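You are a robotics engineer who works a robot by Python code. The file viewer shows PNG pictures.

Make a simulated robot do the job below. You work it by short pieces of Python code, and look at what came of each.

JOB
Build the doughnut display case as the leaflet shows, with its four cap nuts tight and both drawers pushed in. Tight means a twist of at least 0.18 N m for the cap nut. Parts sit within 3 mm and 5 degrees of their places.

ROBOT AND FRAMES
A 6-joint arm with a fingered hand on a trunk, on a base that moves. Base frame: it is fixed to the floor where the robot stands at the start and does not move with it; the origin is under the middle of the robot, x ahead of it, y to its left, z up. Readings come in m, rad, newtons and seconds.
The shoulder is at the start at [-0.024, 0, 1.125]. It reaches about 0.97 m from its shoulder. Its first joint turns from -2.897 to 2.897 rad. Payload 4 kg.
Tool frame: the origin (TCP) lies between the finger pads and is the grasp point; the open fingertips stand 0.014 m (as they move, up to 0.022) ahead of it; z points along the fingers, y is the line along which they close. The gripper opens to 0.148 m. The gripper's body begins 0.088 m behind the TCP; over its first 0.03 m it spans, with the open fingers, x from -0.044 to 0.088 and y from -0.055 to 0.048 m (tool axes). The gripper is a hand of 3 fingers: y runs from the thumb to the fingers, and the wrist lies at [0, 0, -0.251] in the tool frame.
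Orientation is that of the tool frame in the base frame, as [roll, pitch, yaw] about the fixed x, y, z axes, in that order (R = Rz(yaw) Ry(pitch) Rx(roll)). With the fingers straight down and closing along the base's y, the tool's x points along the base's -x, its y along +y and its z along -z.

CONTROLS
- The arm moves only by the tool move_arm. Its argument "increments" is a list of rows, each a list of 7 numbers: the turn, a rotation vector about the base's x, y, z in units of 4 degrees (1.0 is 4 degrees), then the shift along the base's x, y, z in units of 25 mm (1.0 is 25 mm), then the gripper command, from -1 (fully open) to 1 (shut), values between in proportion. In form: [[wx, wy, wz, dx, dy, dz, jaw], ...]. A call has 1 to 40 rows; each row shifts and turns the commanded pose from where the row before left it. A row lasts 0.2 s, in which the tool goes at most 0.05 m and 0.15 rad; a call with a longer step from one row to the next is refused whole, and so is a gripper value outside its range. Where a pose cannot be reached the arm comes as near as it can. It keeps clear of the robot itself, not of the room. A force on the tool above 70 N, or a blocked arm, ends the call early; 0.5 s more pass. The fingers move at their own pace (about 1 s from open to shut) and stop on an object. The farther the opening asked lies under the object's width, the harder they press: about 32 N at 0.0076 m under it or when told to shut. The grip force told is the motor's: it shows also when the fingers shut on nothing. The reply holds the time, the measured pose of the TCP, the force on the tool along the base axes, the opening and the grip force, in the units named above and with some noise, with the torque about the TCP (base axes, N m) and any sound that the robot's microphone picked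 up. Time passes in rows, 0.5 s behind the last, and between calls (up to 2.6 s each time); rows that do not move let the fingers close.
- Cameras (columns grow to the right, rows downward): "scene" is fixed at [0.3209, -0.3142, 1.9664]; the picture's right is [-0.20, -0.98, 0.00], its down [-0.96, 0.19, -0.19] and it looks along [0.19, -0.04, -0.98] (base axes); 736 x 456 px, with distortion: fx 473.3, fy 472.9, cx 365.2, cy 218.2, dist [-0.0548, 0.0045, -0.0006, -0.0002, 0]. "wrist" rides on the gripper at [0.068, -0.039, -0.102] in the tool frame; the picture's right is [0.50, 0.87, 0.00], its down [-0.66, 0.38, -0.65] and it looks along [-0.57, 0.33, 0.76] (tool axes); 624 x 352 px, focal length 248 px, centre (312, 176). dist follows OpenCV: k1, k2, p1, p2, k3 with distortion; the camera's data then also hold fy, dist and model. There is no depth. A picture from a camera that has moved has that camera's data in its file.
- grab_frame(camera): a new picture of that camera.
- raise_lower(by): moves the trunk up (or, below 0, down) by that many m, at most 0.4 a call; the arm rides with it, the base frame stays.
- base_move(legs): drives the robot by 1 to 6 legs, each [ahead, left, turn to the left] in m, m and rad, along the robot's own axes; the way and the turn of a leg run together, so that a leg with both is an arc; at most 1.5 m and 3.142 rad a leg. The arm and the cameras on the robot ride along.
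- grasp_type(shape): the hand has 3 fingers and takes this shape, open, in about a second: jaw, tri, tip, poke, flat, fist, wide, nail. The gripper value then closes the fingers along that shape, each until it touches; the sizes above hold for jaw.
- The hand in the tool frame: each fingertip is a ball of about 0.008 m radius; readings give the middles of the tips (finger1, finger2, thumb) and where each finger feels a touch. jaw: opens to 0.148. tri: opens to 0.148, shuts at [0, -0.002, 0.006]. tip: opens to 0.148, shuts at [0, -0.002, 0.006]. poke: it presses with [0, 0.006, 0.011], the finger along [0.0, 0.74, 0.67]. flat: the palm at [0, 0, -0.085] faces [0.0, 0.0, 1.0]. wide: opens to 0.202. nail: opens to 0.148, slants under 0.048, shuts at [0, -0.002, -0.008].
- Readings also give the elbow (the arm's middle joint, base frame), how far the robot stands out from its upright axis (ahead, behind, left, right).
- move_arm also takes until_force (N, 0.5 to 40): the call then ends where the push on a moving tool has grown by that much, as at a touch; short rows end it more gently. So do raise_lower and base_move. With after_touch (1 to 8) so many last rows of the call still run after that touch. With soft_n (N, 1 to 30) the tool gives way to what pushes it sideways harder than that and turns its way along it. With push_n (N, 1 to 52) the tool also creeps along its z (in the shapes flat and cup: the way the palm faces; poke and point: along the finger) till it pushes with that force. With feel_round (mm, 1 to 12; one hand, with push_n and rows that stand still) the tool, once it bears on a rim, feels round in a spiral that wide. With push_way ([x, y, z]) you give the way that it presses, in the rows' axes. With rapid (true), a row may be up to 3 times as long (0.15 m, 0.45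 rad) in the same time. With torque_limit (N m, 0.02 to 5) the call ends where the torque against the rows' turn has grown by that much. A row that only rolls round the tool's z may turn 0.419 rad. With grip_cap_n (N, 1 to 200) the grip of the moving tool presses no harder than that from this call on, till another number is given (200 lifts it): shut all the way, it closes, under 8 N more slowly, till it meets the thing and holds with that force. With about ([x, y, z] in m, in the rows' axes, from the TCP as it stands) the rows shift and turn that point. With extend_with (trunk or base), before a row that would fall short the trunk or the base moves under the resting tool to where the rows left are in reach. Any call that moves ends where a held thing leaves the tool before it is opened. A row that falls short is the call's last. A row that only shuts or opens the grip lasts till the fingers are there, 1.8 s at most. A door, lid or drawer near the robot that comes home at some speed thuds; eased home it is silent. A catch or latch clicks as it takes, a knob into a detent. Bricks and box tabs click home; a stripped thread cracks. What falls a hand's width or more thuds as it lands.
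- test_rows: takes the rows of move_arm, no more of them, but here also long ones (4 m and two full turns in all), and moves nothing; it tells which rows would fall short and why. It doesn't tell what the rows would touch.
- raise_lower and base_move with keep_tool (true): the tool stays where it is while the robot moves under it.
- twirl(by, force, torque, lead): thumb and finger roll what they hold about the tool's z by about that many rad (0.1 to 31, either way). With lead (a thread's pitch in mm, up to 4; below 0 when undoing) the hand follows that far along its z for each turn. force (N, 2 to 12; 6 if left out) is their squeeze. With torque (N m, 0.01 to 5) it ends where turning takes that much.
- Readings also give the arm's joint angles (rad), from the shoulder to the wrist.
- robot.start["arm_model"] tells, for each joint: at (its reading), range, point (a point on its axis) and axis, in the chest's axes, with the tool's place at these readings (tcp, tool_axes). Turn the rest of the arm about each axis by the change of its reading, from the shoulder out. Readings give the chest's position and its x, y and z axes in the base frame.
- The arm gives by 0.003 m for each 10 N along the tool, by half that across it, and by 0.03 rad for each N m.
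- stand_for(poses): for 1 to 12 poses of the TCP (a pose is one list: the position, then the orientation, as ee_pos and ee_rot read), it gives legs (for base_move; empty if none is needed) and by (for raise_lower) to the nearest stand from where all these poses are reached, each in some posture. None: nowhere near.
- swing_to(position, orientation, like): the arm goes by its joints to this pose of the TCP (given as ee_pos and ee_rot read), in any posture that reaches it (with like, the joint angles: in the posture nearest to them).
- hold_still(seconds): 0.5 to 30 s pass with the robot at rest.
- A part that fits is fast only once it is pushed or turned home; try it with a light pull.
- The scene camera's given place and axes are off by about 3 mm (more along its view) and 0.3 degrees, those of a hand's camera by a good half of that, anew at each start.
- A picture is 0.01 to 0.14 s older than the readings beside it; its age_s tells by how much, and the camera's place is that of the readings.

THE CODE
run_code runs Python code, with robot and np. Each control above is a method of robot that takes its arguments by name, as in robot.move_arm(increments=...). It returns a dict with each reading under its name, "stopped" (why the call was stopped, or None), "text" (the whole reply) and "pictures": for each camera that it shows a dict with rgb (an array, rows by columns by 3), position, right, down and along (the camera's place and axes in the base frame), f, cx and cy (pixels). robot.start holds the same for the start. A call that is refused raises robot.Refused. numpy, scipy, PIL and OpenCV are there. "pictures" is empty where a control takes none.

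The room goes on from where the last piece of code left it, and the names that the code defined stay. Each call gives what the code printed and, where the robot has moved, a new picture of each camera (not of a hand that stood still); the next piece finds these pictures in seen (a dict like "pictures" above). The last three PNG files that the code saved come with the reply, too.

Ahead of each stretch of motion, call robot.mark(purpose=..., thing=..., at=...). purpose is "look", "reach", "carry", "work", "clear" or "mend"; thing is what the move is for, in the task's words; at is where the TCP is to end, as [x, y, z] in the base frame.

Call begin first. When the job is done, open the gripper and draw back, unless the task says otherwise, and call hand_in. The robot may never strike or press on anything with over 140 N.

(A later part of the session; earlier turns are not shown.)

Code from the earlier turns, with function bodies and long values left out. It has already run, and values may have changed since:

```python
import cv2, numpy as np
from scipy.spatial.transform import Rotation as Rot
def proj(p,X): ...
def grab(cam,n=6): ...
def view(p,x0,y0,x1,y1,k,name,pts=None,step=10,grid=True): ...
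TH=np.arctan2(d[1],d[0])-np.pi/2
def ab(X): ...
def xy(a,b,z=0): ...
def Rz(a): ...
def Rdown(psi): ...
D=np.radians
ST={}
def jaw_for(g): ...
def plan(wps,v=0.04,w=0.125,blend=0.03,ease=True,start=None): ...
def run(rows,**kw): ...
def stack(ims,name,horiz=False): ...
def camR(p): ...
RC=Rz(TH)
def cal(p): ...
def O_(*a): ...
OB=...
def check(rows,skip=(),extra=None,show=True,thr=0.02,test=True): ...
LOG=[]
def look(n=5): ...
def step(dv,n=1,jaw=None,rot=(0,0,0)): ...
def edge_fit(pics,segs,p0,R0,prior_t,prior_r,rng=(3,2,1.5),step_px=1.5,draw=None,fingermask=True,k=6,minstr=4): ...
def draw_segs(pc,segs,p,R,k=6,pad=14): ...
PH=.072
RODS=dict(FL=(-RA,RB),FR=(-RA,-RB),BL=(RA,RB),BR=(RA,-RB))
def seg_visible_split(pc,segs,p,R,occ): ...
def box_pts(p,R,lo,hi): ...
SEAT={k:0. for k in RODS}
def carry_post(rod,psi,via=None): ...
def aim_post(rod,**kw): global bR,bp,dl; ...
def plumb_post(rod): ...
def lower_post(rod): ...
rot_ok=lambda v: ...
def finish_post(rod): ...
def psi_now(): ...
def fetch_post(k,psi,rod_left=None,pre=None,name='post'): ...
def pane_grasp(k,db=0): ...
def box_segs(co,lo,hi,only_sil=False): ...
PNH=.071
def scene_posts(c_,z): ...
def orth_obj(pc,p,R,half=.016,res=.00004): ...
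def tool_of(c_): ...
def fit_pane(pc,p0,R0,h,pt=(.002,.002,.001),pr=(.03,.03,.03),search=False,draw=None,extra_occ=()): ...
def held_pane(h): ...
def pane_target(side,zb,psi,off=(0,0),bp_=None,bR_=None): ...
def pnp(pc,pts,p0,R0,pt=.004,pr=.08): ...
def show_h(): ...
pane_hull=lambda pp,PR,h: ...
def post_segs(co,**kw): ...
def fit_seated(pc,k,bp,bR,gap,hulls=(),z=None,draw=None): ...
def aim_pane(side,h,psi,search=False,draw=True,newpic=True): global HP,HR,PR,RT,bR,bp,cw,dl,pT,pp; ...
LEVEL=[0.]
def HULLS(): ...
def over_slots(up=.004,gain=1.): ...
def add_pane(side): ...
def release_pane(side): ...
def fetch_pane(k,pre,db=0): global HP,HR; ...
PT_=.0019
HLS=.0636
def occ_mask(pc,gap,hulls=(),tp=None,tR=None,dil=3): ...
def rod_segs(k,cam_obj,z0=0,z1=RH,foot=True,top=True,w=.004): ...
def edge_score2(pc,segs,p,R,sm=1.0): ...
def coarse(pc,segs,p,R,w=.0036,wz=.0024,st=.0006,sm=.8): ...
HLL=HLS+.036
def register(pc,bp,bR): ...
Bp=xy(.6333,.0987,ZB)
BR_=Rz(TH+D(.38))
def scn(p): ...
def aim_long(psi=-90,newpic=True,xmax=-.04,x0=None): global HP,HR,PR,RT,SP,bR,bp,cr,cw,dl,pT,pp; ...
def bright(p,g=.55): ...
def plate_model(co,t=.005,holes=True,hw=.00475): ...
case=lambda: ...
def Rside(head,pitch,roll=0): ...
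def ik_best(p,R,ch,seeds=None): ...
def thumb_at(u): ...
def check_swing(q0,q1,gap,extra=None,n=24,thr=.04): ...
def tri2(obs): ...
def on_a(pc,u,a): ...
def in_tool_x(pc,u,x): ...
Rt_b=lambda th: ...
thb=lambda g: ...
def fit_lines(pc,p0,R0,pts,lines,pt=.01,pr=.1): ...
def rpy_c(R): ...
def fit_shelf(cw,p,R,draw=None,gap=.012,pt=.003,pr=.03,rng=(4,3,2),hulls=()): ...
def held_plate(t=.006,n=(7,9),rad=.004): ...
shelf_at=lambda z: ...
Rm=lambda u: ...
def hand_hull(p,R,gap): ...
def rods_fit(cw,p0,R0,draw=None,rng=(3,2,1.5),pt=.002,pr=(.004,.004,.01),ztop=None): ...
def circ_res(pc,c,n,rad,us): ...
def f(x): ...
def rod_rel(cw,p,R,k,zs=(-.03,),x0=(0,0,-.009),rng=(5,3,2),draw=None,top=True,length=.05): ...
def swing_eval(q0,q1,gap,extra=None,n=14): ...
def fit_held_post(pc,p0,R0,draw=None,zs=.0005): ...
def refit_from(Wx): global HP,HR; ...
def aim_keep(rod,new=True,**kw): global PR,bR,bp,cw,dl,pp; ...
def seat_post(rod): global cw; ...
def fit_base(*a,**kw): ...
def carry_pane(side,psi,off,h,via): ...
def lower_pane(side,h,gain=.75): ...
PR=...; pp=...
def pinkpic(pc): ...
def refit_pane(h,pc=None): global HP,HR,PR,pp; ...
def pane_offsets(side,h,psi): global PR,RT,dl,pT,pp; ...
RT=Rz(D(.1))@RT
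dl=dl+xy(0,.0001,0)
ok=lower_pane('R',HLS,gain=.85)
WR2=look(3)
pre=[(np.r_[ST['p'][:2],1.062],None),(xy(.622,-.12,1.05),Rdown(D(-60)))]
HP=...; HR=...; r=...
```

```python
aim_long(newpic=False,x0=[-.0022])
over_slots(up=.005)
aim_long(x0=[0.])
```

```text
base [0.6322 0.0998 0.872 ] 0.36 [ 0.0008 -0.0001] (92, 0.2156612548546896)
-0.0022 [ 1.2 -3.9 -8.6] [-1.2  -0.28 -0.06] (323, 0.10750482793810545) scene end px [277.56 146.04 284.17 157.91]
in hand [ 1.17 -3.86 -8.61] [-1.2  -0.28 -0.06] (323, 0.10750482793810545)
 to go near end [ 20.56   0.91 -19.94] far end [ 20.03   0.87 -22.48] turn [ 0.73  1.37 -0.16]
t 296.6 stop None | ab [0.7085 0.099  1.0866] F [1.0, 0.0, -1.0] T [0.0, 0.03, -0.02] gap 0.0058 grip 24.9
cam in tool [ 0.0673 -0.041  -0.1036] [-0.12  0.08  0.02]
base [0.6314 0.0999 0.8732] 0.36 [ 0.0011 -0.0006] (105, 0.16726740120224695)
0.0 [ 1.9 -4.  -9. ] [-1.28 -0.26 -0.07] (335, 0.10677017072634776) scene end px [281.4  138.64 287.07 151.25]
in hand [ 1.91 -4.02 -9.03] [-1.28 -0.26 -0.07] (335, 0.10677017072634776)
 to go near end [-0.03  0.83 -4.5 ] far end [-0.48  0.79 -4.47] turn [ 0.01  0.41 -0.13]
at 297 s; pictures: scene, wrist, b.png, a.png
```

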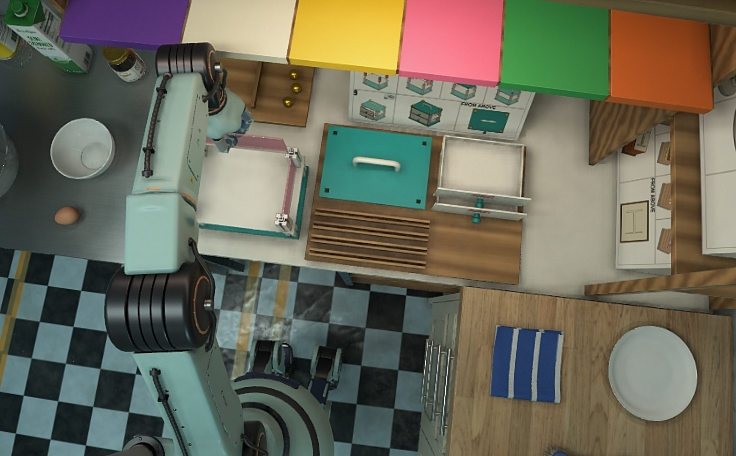

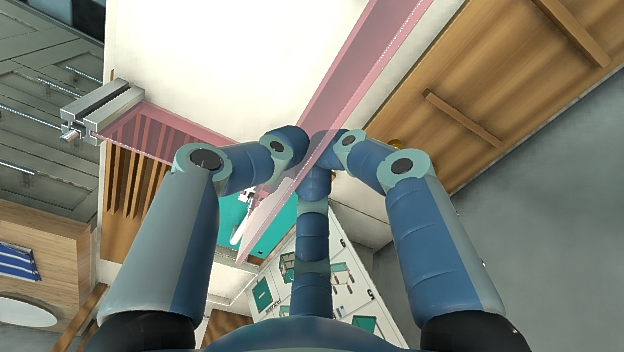

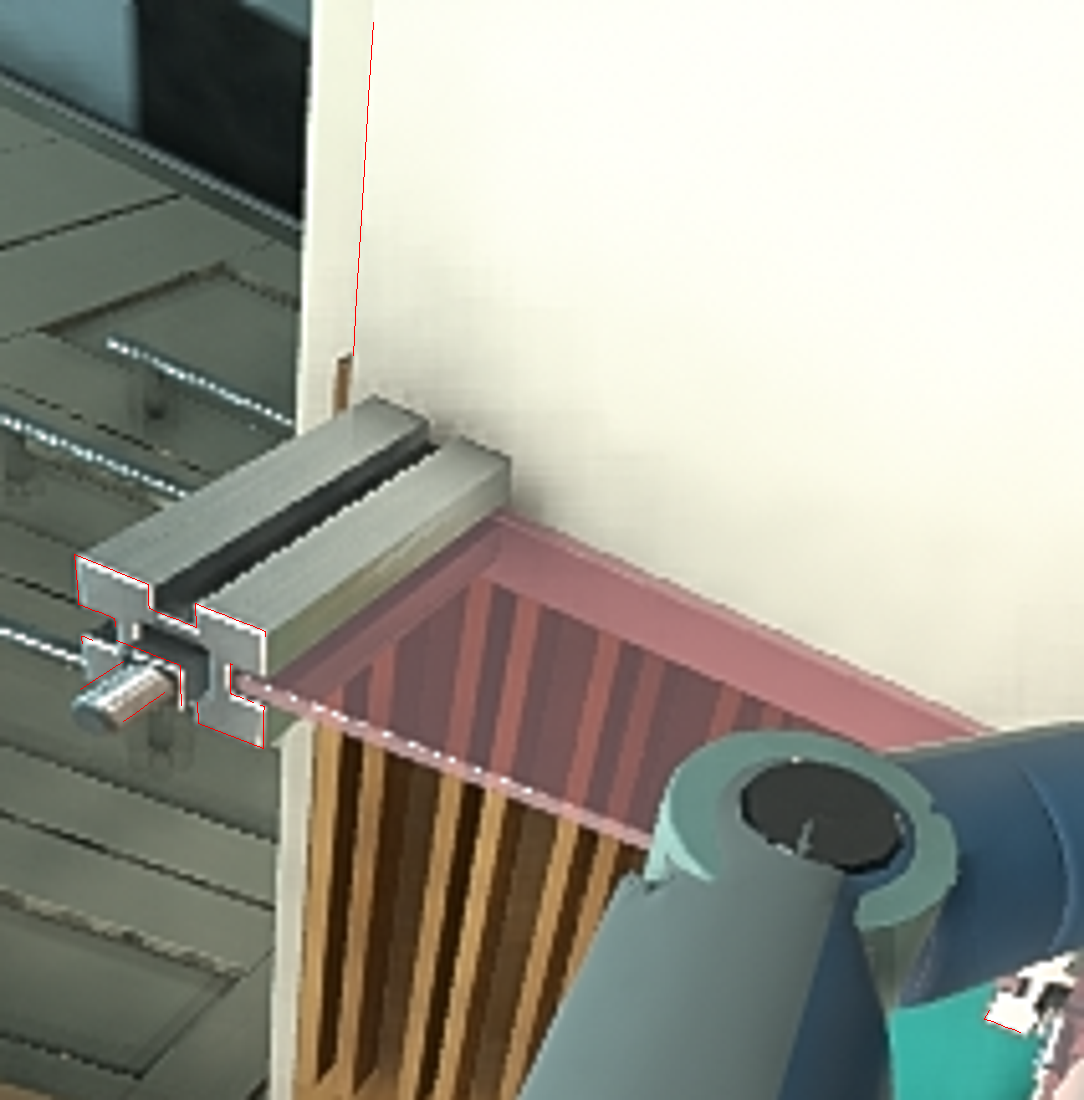

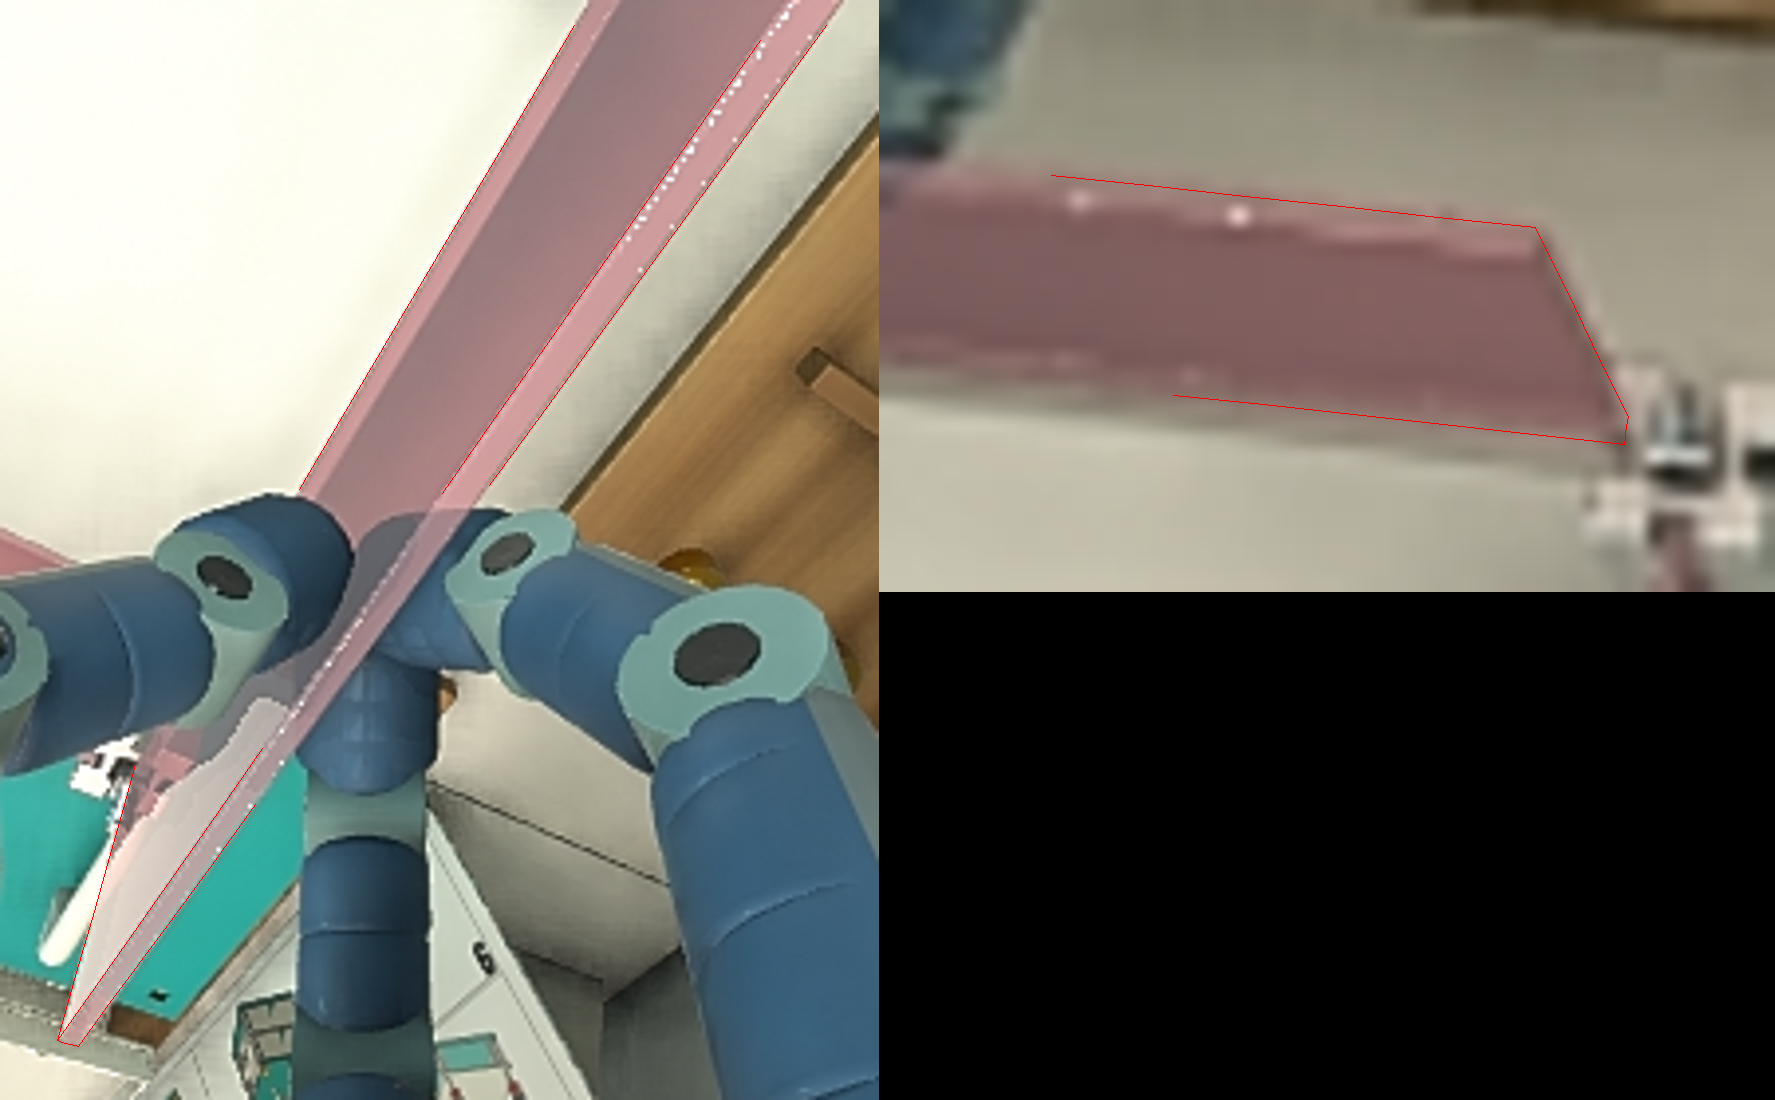

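```python
ok=lower_pane('B',HLL,gain=.9);print(ok)
```

```text
t 298.9 stop stopped in row 8: the force on the tool changed by as much as was asked; the commanded pose now lies on the row's line, as far along as the tool got | ab [0.7085 0.1019 1.0765] F [0.5, 1.8, 1.0] T [-0.02, -0.01, 0.0] gap 0.0058 grip 24.8
False
at 299 s; pictures: scene, wrist
```

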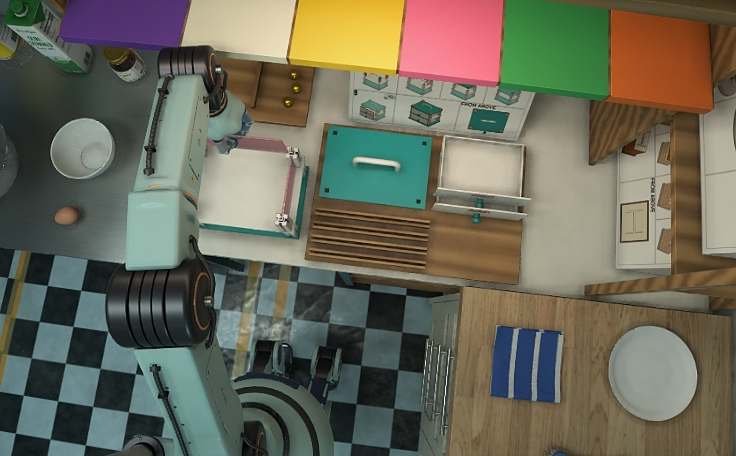

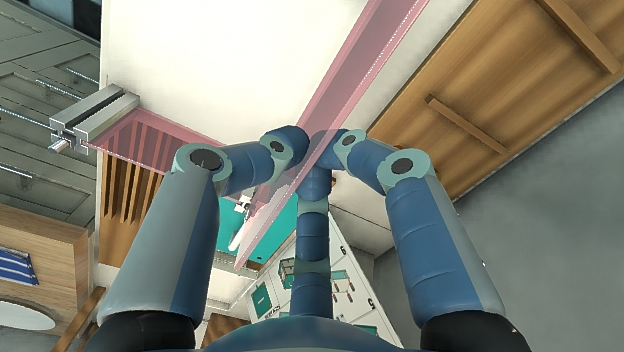

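```python
HPb,HRb=HP.copy(),HR.copy()
cw=cal(look());SP=grab('scene',12);refit_pane(HLL)
aim_long(newpic=False,x0=[0.])
view(SP,270,130,305,170,26,'c.png',step=5)
```

```text
cam in tool [ 0.0664 -0.0398 -0.101 ] [-0.13  0.08  0.09]
in hand [-2.08 -3.22 -7.2 ] [-1.03 -2.57 -0.01] (330, 0.13943296708804628)
base [0.6319 0.0997 0.8719] 0.49 [ 0.0012 -0.0011] (115, 0.2116337885911168)
0.0 [-1.  -3.5 -8.1] [-1.15 -2.54 -0.04] (327, 0.13323615386917867) scene end px [282.47 139.74 289.37 152.65]
in hand [-0.98 -3.55 -8.06] [-1.15 -2.54 -0.04] (327, 0.13323615386917867)
 to go near end [-0.83  4.6  12.  ] far end [-0.63  4.35  3.7 ] turn [ 2.41 -0.17  0.07]
at 299 s; pictures: b.png, a.png, c.png
```

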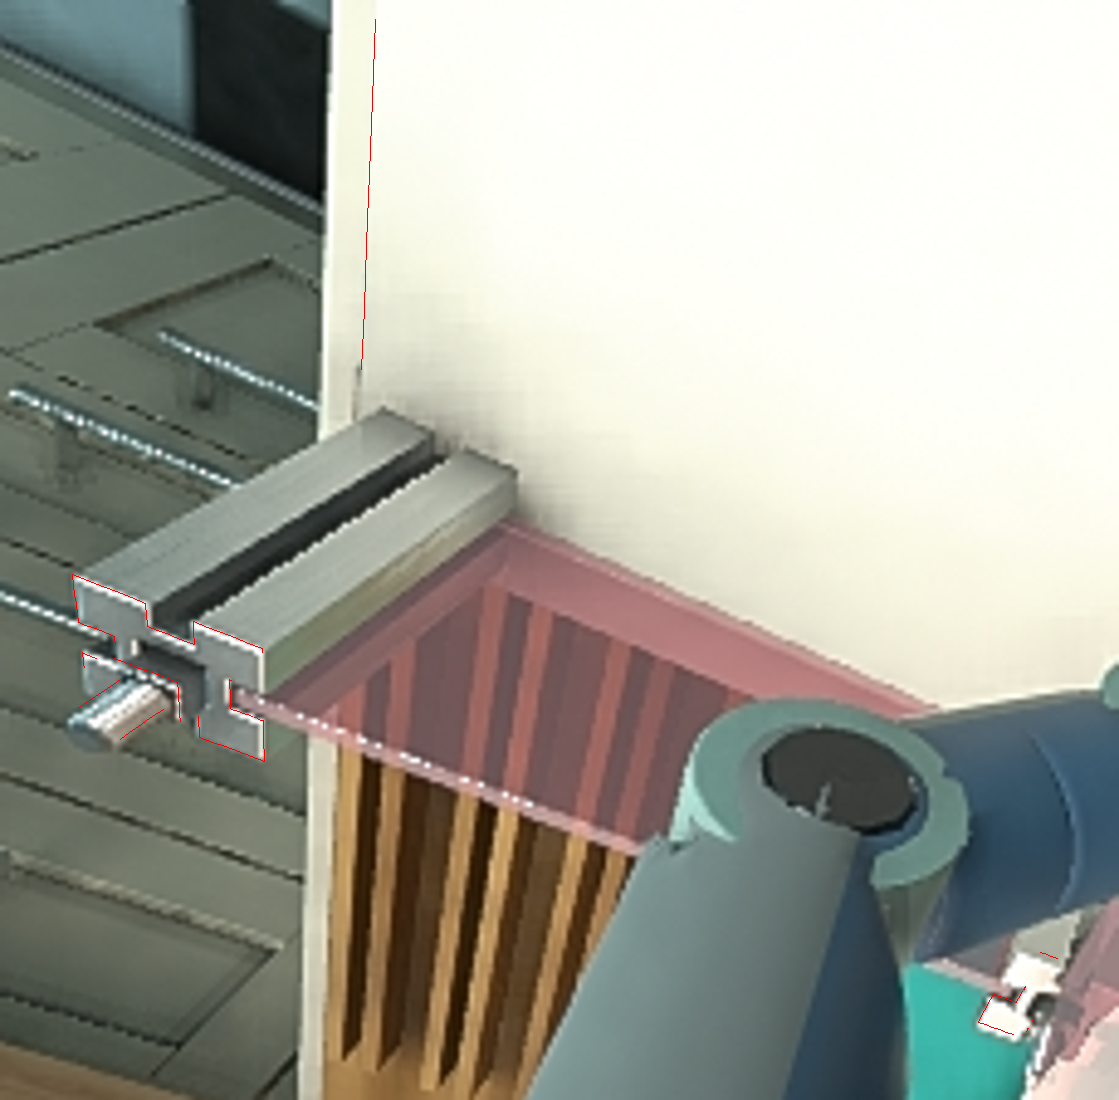

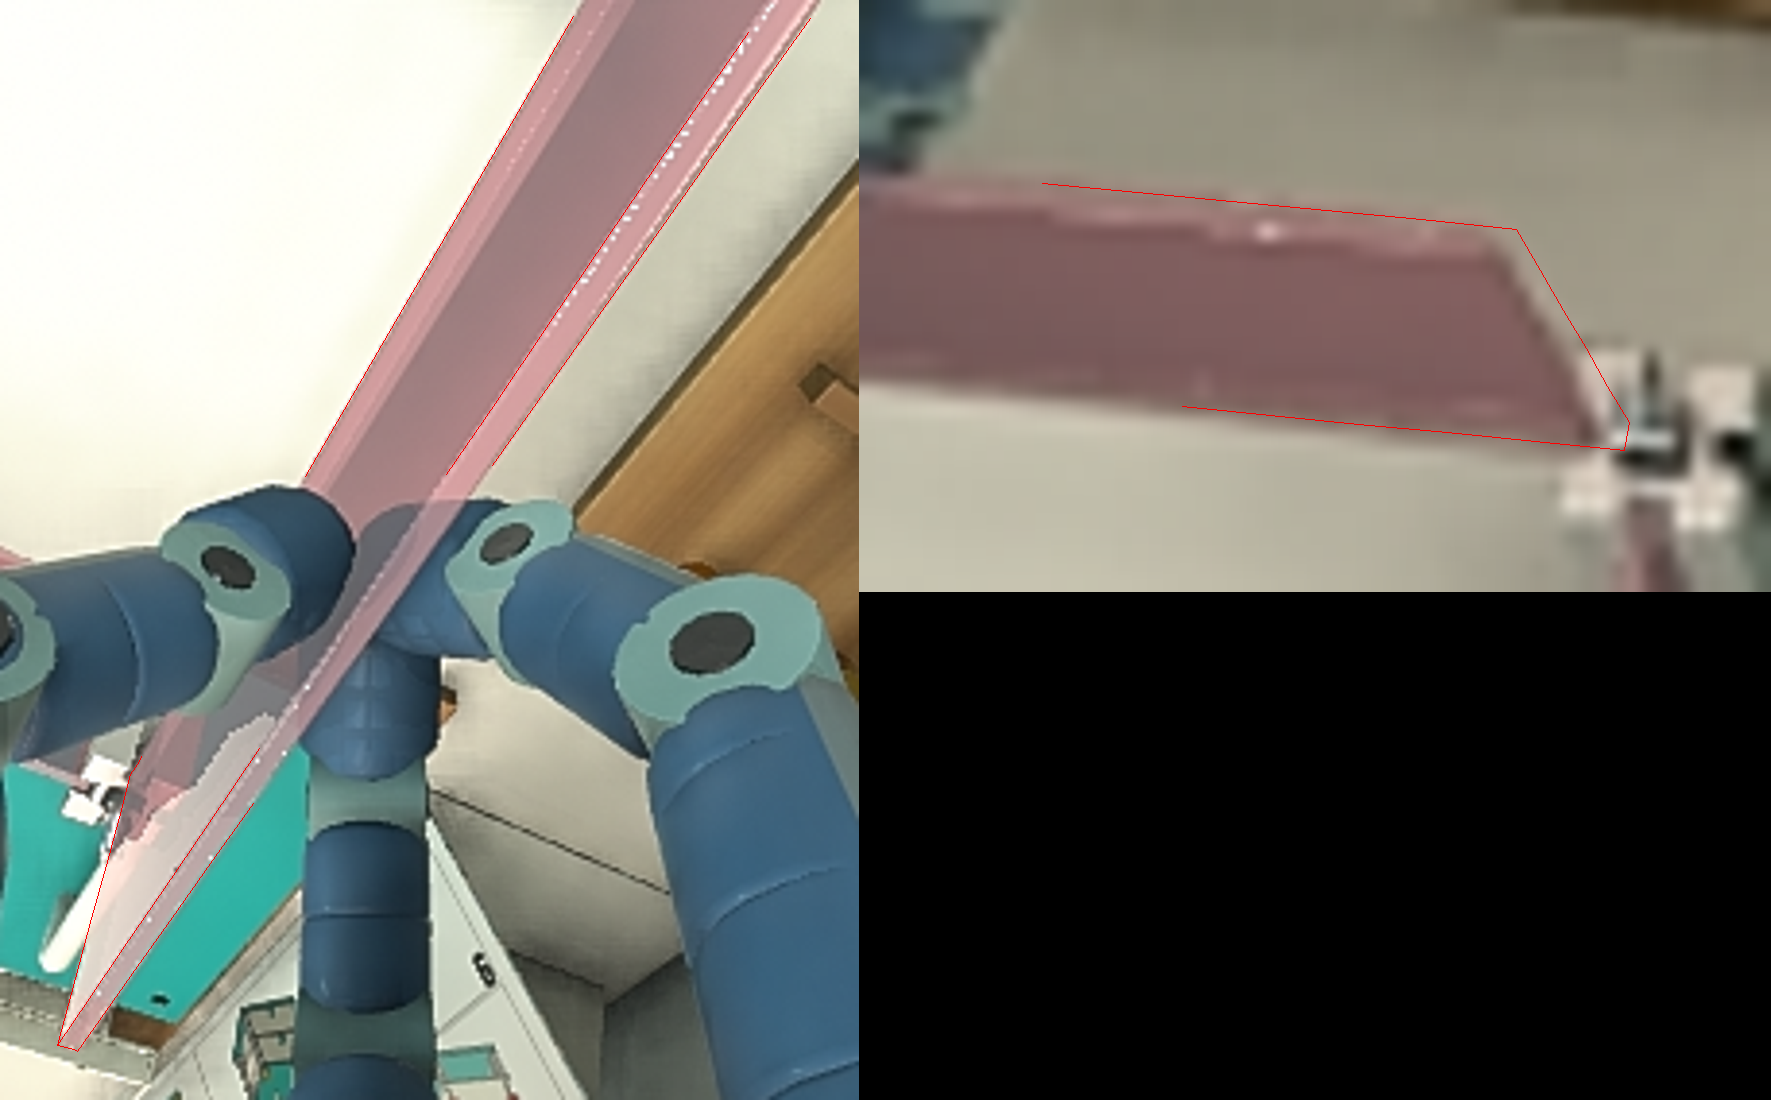

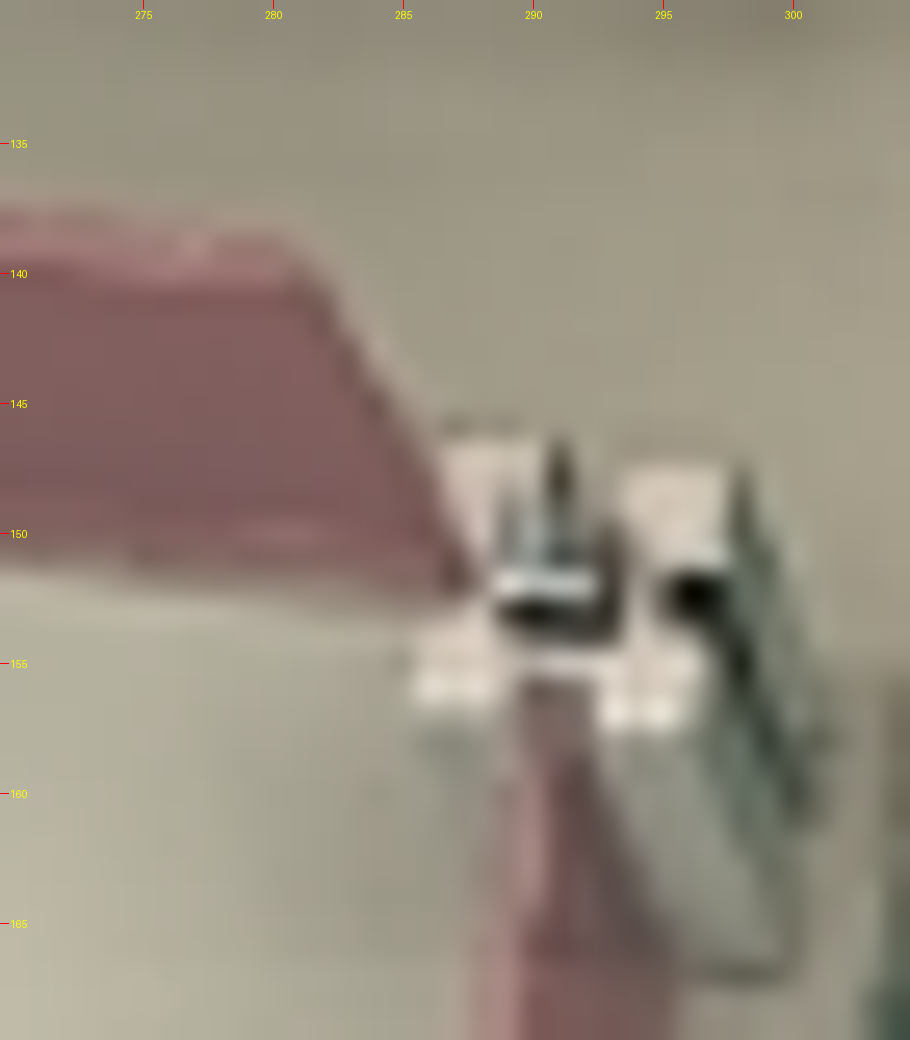

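```python
def long_offsets(xfix):
    global HP,HR,pp,PR,pT,RT,dl
    tp,tR=tool_of(cr);h=HLL;p1,R1=tp+tR@HP,tR@HR;p1=p1+R1[:,0]*(xfix-HP[0])
    sw=seg_visible_split(cr,box_segs(R1.T@(cr['position']-p1),(-h,-PT_,-PNH),(h,PT_,0)),p1,R1,occ_mask(cr,.004,dil=1))
    # work in pane-aligned axes so that x can be held
    q=dict(cr);q['position']=R1.T@(cr['position']-p1);q['right'],q['down'],q['along']=(R1.T@camR(cr)).T
    a_,A_=edge_fit([q],sw,np.zeros(3),np.eye(3),(.00003,.002,.002),.02,rng=(4,3,2,1.2),fingermask=False)
    pp,PR=p1+R1@a_,R1@A_;HP,HR=tR.T@(pp-tp),tR.T@PR;show_h();cs=scn(SP)
    pT,RT=pane_target('B',LEVEL[0]+PH,-90,(0,0),Bp,BR_)
    e=[((pT+RT@[sx*h,0,-PNH])-(pp+PR@[sx*h,0,-PNH]))@RC*1e3 for sx in(1,-1)];dl=(pT-RT[:,2]*PNH)-(pp-PR[:,2]*PNH)
    print(' TCP',ab(tp),'to go near end',e[0].round(2),'far end',e[1].round(2),'turn',np.degrees(Rot.from_matrix(RT@PR.T).as_rotvec()@RC).round(2),'scene',proj(cs,[pp+PR@[-h,0,0],pp+PR@[-h,PT_,-PNH]]).ravel().round(2))
    ss=[s_ for s_ in box_segs(PR.T@(cs['position']-pp),(-h,-PT_,-PNH),(-.06,PT_,0),only_sil=True) if not(s_[0][0]==-.06 and s_[1][0]==-.06)]
    c=np.array([*RODS['BR'],SEAT['BR']]);ss+=[(PR.T@(Bp+BR_@(A+c)-pp),PR.T@(Bp+BR_@(B+c)-pp)) for A,B in post_segs(BR_.T@(cs['position']-Bp)-c,hole=False) if A[2]==0 and B[2]==0]
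    draw_segs(cs,ss,pp,PR,26,pad=5).save('a.png')
for x in(.001,.003,.002): long_offsets(x)
```

```text
in hand [ 1.03 -3.78 -8.62] [-1.21 -2.86  0.07] (327, 0.11464996560216985)
 TCP [0.7096 0.0987 1.076 ] to go near end [-0.86  3.03 11.97] far end [-0.28  2.7   2.55] turn [ 2.73 -0.11  0.17] scene [281.31 139.61 288.48 152.54]
in hand [ 3.04 -4.07 -9.29] [-1.29 -3.08  0.15] (327, 0.0963630891806483)
 TCP [0.7096 0.0987 1.076 ] to go near end [-0.8   1.32 11.67] far end [0.02 0.93 1.47] turn [ 2.95 -0.03  0.24] scene [280.16 139.5  287.55 152.41]
in hand [ 1.98 -3.91 -8.86] [-1.23 -3.03  0.13] (332, 0.1082387147642153)
 TCP [0.7096 0.0987 1.076 ] to go near end [-0.86  2.32 12.02] far end [-0.09  1.91  2.01] turn [ 2.9  -0.09  0.23] scene [280.75 139.57 288.05 152.5 ]
at 299 s; pictures: a.png
```

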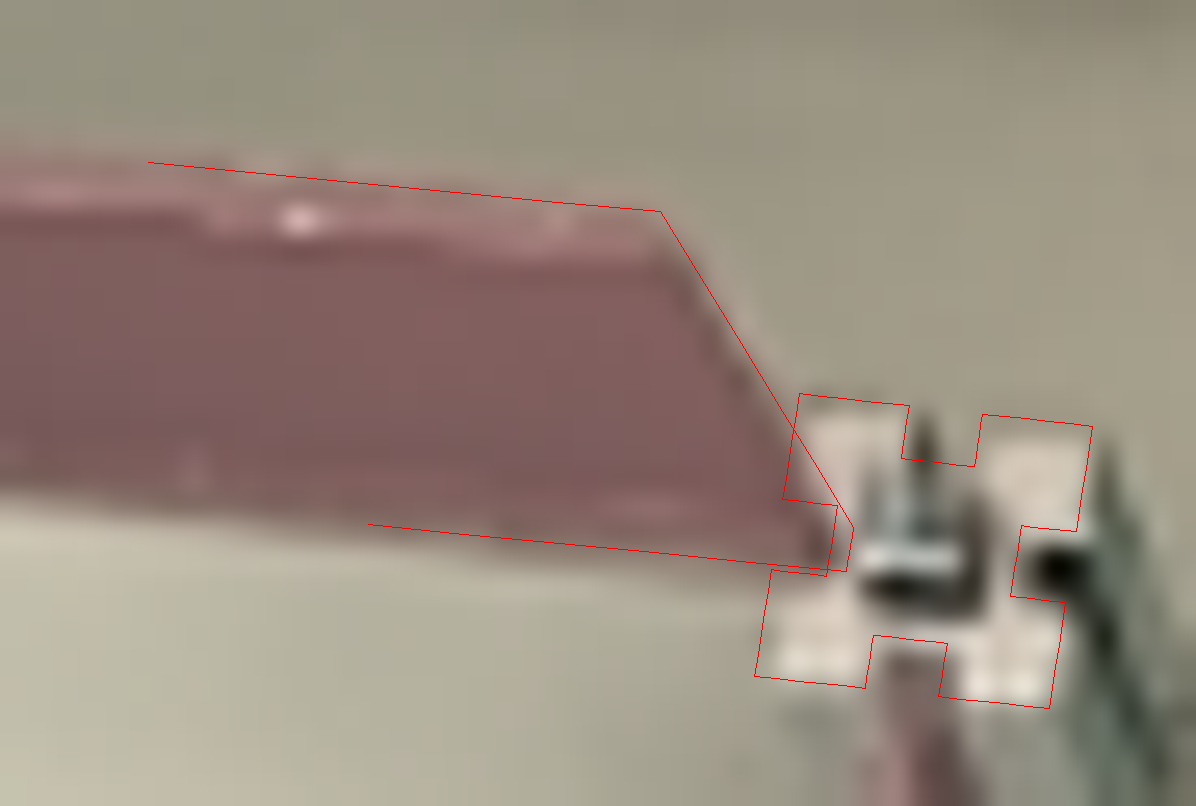

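```python
long_offsets(.003)
robot.mark(purpose='mend',thing='pane',at=list(ST['p']+[0,0,-.065]))
tp,tR=tool_of(cr);piv=pp+PR@[HLL,0,-PNH];rv=xy(D(2.9),0,0)
d1=xy(-.0001,.0014,.002)
d2=Rot.from_rotvec(rv).as_matrix()@(tp-piv)-(tp-piv)+[0,0,-.002]
print(ab(d2))
r=run(step(d1)+step([0,0,0])+step(d2,5,rot=rv),until_force=4)
HPb,HRb=HP.copy(),HR.copy()
cw=cal(look());SP=grab('scene',12)
tp,tR=tool_of(cw);b1,B1=fit_base(cw,.004,[pane_hull(tp+tR@HP,tR@HR,HLL)]+HULLS());cr=register(cw,b1,B1)
long_offsets(.003)
```

```text
in hand [ 3.02 -4.11 -9.29] [-1.29 -3.09  0.15] (326, 0.09730601723211585)
 TCP [0.7096 0.0987 1.076 ] to go near end [-0.78  1.36 11.68] far end [0.06 0.92 1.45] turn [ 2.96 -0.03  0.25] scene [280.14 139.51 287.53 152.42]
[ 0.     -0.0032 -0.0071]
t 300.7 stop None | ab [0.7079 0.0973 1.0709] F [0.2, -0.2, -1.0] T [-0.01, -0.04, -0.02] gap 0.0058 grip 25.0
cam in tool [ 0.0669 -0.0386 -0.1008] [-0.11  0.01 -0.07]
in hand [ 3.   -4.26 -9.22] [-1.61 -1.14  0.24] (322, 0.12465947045901045)
 TCP [0.7086 0.0953 1.0706] to go near end [ 0.21 -0.91  8.38] far end [ 1.06 -1.23 15.36] turn [-2.    0.1   0.26] scene [283.24 142.75 287.49 154.87]
at 301 s; pictures: scene, wrist, a.png
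```

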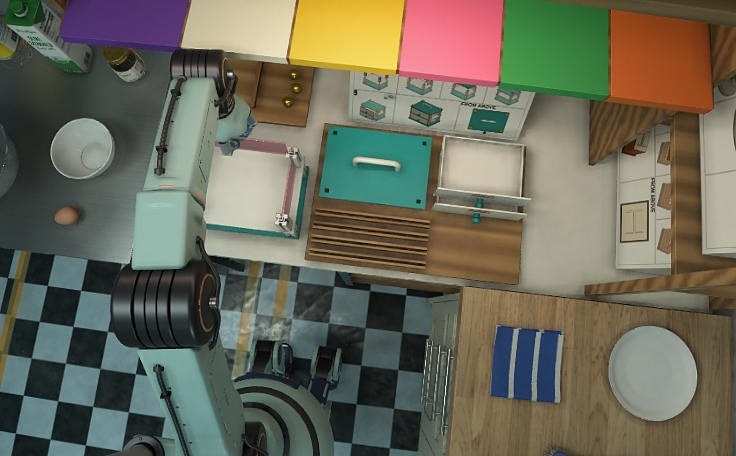

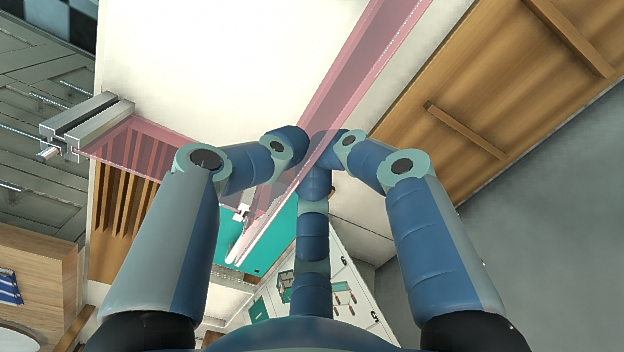

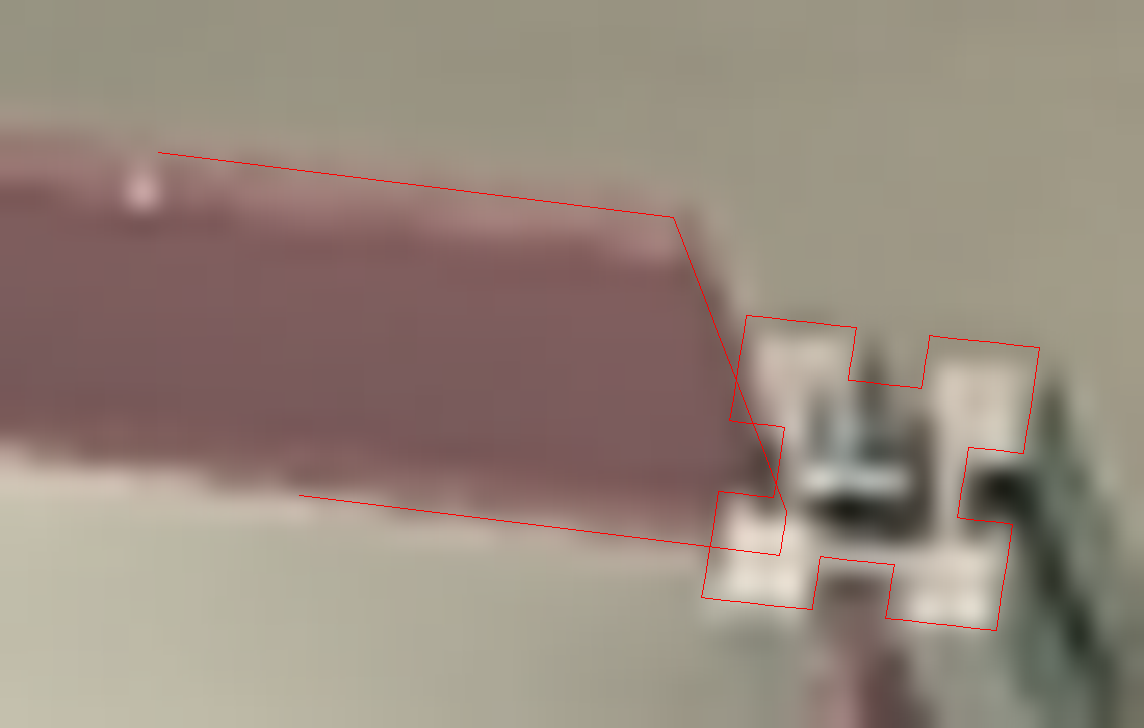

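```python
tp,tR=tool_of(cr);piv=pp-PR[:,2]*PNH;rv=xy(D(-1.9),0,0)
d2=Rot.from_rotvec(rv).as_matrix()@(tp-piv)-(tp-piv)+xy(.0003,-.0003,-.003)
robot.mark(purpose='carry',thing='pane',at=list(ST['p']+[0,0,-.06]))
r=run(step(d2,2,rot=rv)+step([0,0,-.061],12),until_force=4.5)
W=look();cw=cal(W);SP=grab('scene',8);refit_pane(HLL);print('pane top',ab(pp),rpy_c(PR))
```

```text
t 304.2 stop stopped in row 14: the force on the tool changed by as much as was asked; the commanded pose now lies on the row's line, as far along as the tool got | ab [0.7084 0.0976 1.0122] F [0.3, -0.6, -0.6] T [-0.01, -0.02, -0.01] gap 0.0061 grip 24.7
cam in tool [ 0.0692 -0.0395 -0.1008] [-0.1  -0.11 -0.02]
in hand [ 2.27 -4.05 -9.82] [-1.38 -1.01  0.09] (326, 0.09657743441644907)
pane top [0.7044 0.1    1.0213] [ 0.   -0.13 90.3 ]
at 304 s; pictures: scene, wrist, a.png
```

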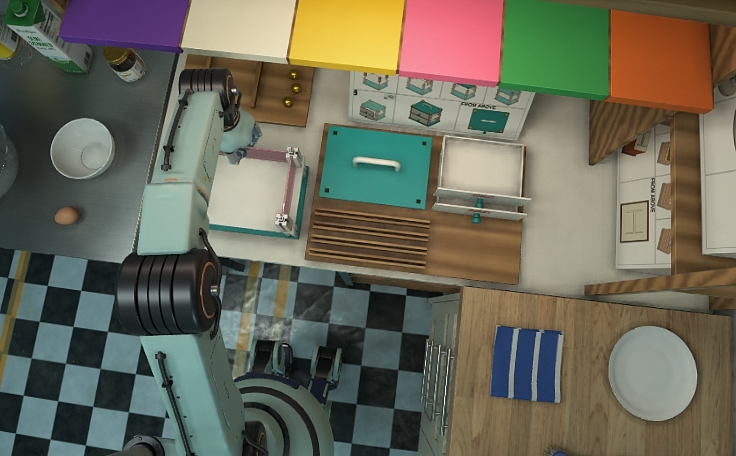

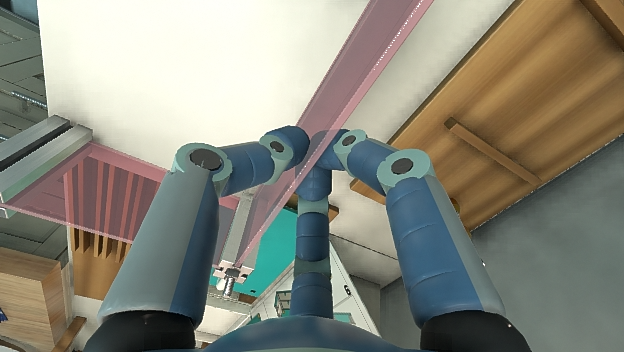

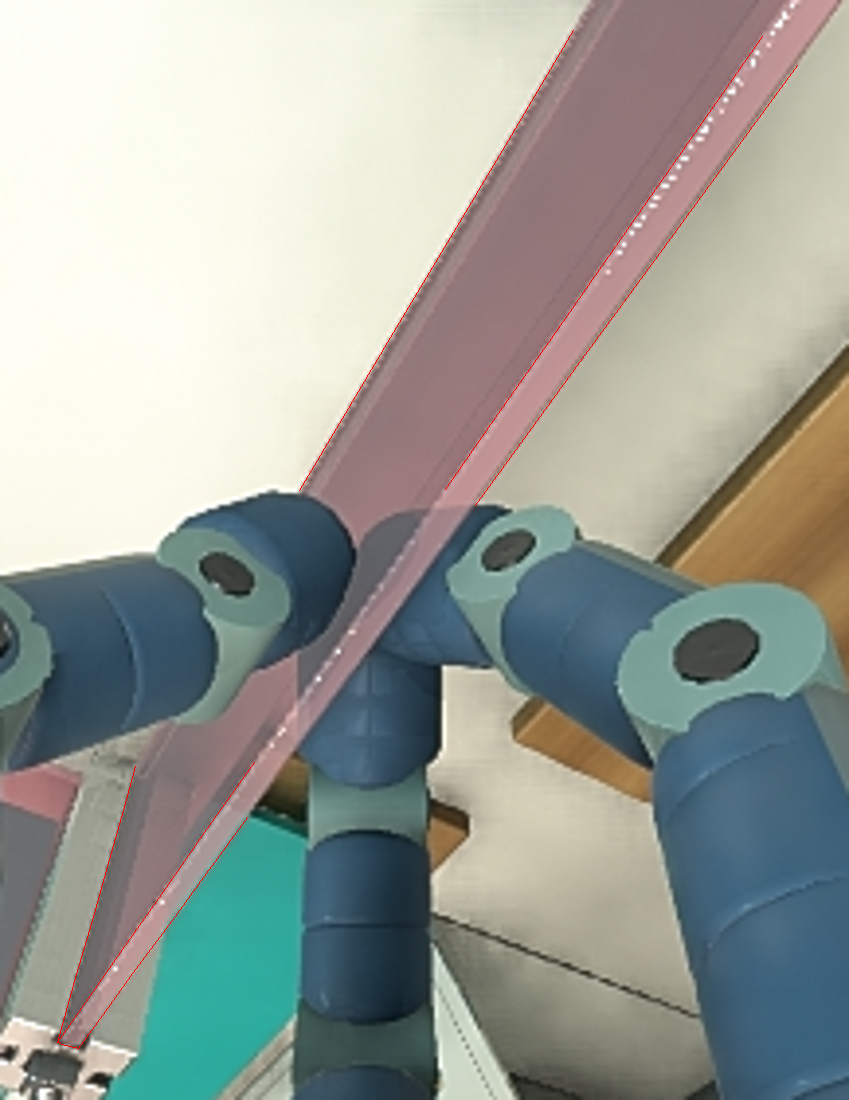

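```python
idx=[i for i,x in enumerate(LOG) if abs(ab(x['tp'])[1]+.02)<.03 and abs(ab(x['tp'])[0]-.633)<.01 and x['tp'][2]>1.0 and i>len(LOG)-16]
print(idx,[ab(LOG[i]['tp']) for i in idx])
Lp=xy(.737,-.186,.888);LR=RC.copy()
P1=[cal(LOG[i]) for i in idx[:2]]+[cal(WR2)]
cs=scn(SP)
def lid_segs(pc,p,R,gap=None,hulls=(),t=.006):
    hh=box_pts(p,R,(-.009,-.062,0),(.009,.062,.046))
    return seg_visible_split(pc,plate_model(R.T@(pc['position']-p),t=t),p,R,occ_mask(pc,gap,[hh]+list(hulls),dil=1))
pics=P1+[cs];S={i:lid_segs(pc,Lp,LR,.004 if i<3 else None) for i,pc in enumerate(pics)}
Lp,LR=edge_fit(pics,S,Lp,LR,.004,(.003,.003,.02),rng=(4,3,2),fingermask=False);print(ab(Lp),rpy_c(LR),edge_fit.info)
def bar_segs(pc,p,R,z,rad,hl=.036):
    co=R.T@(pc['position']-p);v=np.array([co[0],0,co[2]-z]);dn=np.linalg.norm(v);v/=dn;n=np.array([v[2],0,-v[0]]);al=rad/dn
    return [(np.array([0,-hl,z])+rad*(s*n*np.sqrt(1-al*al)+v*al),np.array([0,hl,z])+rad*(s*n*np.sqrt(1-al*al)+v*al)) for s in(1,-1)]
best=max((sum(edge_score2(pc,bar_segs(pc,Lp,LR,z,rad),Lp+LR@[x,0,0],LR,.8) for pc in pics),z,rad,x) for z in np.arange(.026,.046,.001) for rad in np.arange(.004,.0081,.0005) for x in(-.001,0,.001));print(best)
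stack([draw_segs(pc,S[i]+bar_segs(pc,Lp,LR,best[1],best[2]),Lp,LR,k=2.5 if i<3 else 5) for i,pc in enumerate(pics) if i!=1],'a.png',True)
```

```text
[73, 74, 75, 76] [array([ 0.6347, -0.0298,  1.1005]), array([ 0.6337, -0.0058,  1.0884]), array([ 0.6311, -0.0068,  1.0737]), array([ 0.6323, -0.007 ,  1.013 ])]
[ 0.7379 -0.187   0.8866] [-0.88 -0.18 -0.18] (1146, 0.3119569975551604)
(1.5157165665103982, np.float64(0.04100000000000001), np.float64(0.006500000000000002), -0.001)
at 304 s; pictures: none, as the robot has not moved
```

```python
ims=[draw_segs(pc,S[i]+bar_segs(pc,Lp,LR,best[1],best[2]),Lp,LR,k=2.5 if i<3 else 5) for i,pc in enumerate(pics) if i!=1]
print([im.size for im in ims])
for i,im in enumerate(ims): im.save('l%d.png'%i)
```

```text
[(712, 357), (665, 437), (705, 560)]
at 304 s; pictures: l0.png, l1.png, l2.png
```

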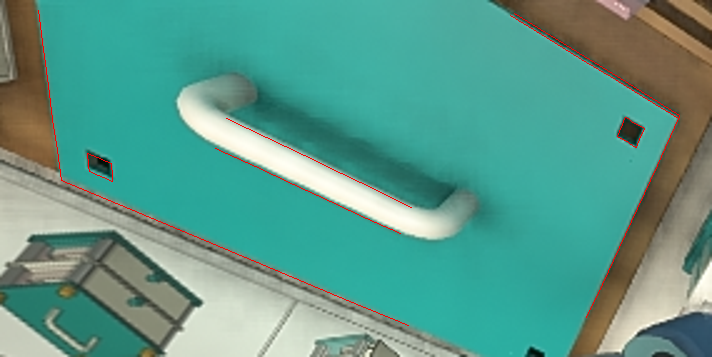

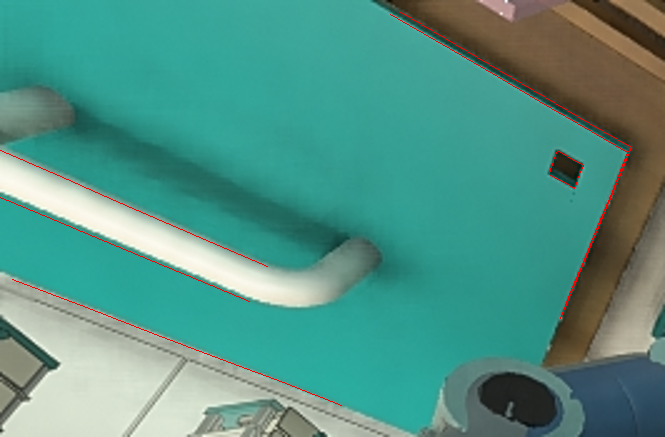

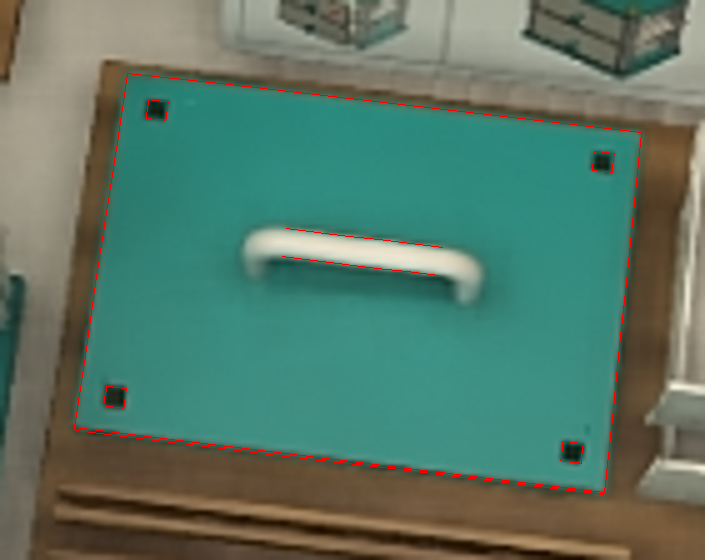

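```python
for i,pc in enumerate(pics):
    S0_=[s_ for s_ in lid_segs(pc,Lp,RC,.004 if i<3 else None,t=.006) if s_[0][2]==0 and s_[1][2]==0]
    hs=[s_ for s_ in S0_ if max(abs(s_[0][0]),abs(s_[1][0]))<.085 and max(abs(s_[0][1]),abs(s_[1][1]))<.12]
    co=RC.T@(pc['position']-Lp);far=[s_ for s_ in S0_ if not any(s_ is h_ for h_ in hs) and ((s_[0][0]>.088 and s_[1][0]>.088) or (s_[0][1]<-.124 and s_[1][1]<-.124) or (s_[0][1]>.124 and s_[1][1]>.124 and co[1]<.125))]
    p_,R_=edge_fit([pc],hs+far,Lp,RC,(.003,.003,.003),(.001,.001,.02),rng=(3,2,1.5),fingermask=False)
    b_=max((edge_score2(pc,bar_segs(pc,p_,R_,z,rad),p_,R_,.6),z,rad) for z in np.arange(.03,.046,.0005) for rad in np.arange(.005,.0076,.00025))
    print(ab(p_),rpy_c(R_),edge_fit.info,np.round(b_,4),p_[2]+b_[1])
```

```text
[ 0.7362 -0.1873  0.8886] [-0.01  0.02 -0.26] (192, 0.0657449745037103) [0.3789 0.042  0.0065] 0.9305569927796992
[ 0.7373 -0.1866  0.888 ] [ 0.02 -0.   -0.14] (100, 0.10105637506178036) [0.3789 0.042  0.0065] 0.9300065693877143
[ 0.7364 -0.1866  0.8881] [ 0.   0.  -0.1] (82, 0.05331400331948867) [0.3789 0.0405 0.0068] 0.9285597622918413
[ 0.738  -0.1869  0.887 ] [-0.   -0.    0.03] (156, 0.11204316040072307) [0.3789 0.0455 0.0065] 0.9324795588708579
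at 304 s; pictures: none, as the robot has not moved
```

```python
Lp=xy(.7368,-.1868,.888);LR=Rz(TH+D(-.15))
for i,pc in enumerate(pics):
    for rad in(.0055,.006,.0065):
        p_,R_=edge_fit([pc],bar_segs(pc,Lp,LR,.04,rad,hl=.03),Lp,LR,(.00002,.00002,.01),.00001,rng=(3,2,1.5),fingermask=False)
        print(i,rad,round(p_[2]-Lp[2]+.04,4),edge_fit.info)
```

```text
0 0.0055 0.0408 (75, 0.18064825730369768)
0 0.006 0.0394 (87, 0.3727804650563709)
0 0.0065 0.0393 (87, 0.09054474226492748)
1 0.0055 0.0387 (74, 0.14063152887961178)
1 0.006 0.0403 (96, 0.3394245474684012)
1 0.0065 0.0402 (96, 0.14782047464855058)
2 0.0055 0.0401 (92, 0.20467951564580275)
2 0.006 0.0394 (119, 0.2324771926490831)
2 0.0065 0.039 (118, 0.23941520404428954)
3 0.0055 0.0428 (32, 0.15698001569491737)
3 0.006 0.0428 (32, 0.12419109061320698)
3 0.0065 0.0428 (32, 0.2869832725480945)
at 304 s; pictures: none, as the robot has not moved
```

```python
release_pane('B')
OB['handle']=O_((.7368,-.1868,.911),(.006,.057,.023),0.)
Rg=Rdown(D(-90.15));pg=Lp+[0,0,.044]+xy(.0038,0,0)
wps=[(np.r_[ST['p'][:2],1.068],Rg),(xy(.70,-.09,1.066),Rg,jaw_for(.045)),(xy(.707,-.18,.985),Rg,jaw_for(.05)),(pg+[0,0,.026],Rg),(pg,Rg)]
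rows=plan(wps,v=.032,blend=.022)
if check(rows,thr=.03):
    robot.mark(purpose='reach',thing='lid handle',at=list(pg))
    r=run(rows);W=look();cw=cal(W);tp,tR=tool_of(cw)
    S_=lid_segs(cw,Lp,LR,.05)
    p_,R_=edge_fit([cw],S_,Lp,LR,.003,(.002,.002,.01),rng=(4,3,2),fingermask=False,draw='a.png',k=2.2);print(ab(p_),rpy_c(R_),edge_fit.info,'bar in tool',tR.T@(p_+[0,0,.04]-tp))
```

```text
t 305.5 stop None | ab [0.7084 0.0976 1.0122] F [-0.9, -0.3, 0.2] T [-0.03, -0.01, -0.01] gap 0.0243 grip 0.2
rows 15 ik 0.0 q [ 0.32  0.79  0.    1.17  0.05  1.05 -0.32] step 0.11 | every row is in reach | near: {'awning': (0, 'wrist', 0), 'handle': (6, 'f2', 14), 'rodBR': (16, 'f1', 6), 'setB1': (3, 'f2', 0)}
t 309.0 stop None | ab [ 0.7407 -0.1848  0.9312] F [0.6, -0.3, -0.3] T [0.0, -0.01, -0.01] gap 0.0485 grip 0.0
cam in tool [ 0.0688 -0.0398 -0.1012] [-0.23  0.08  0.11]
[ 0.7361 -0.1868  0.8884] [-0.   -0.07 -0.11] (260, 0.10677133113870736) bar in tool [-0.0019 -0.0046  0.0024]
at 309 s; pictures: scene, wrist, a.png
```

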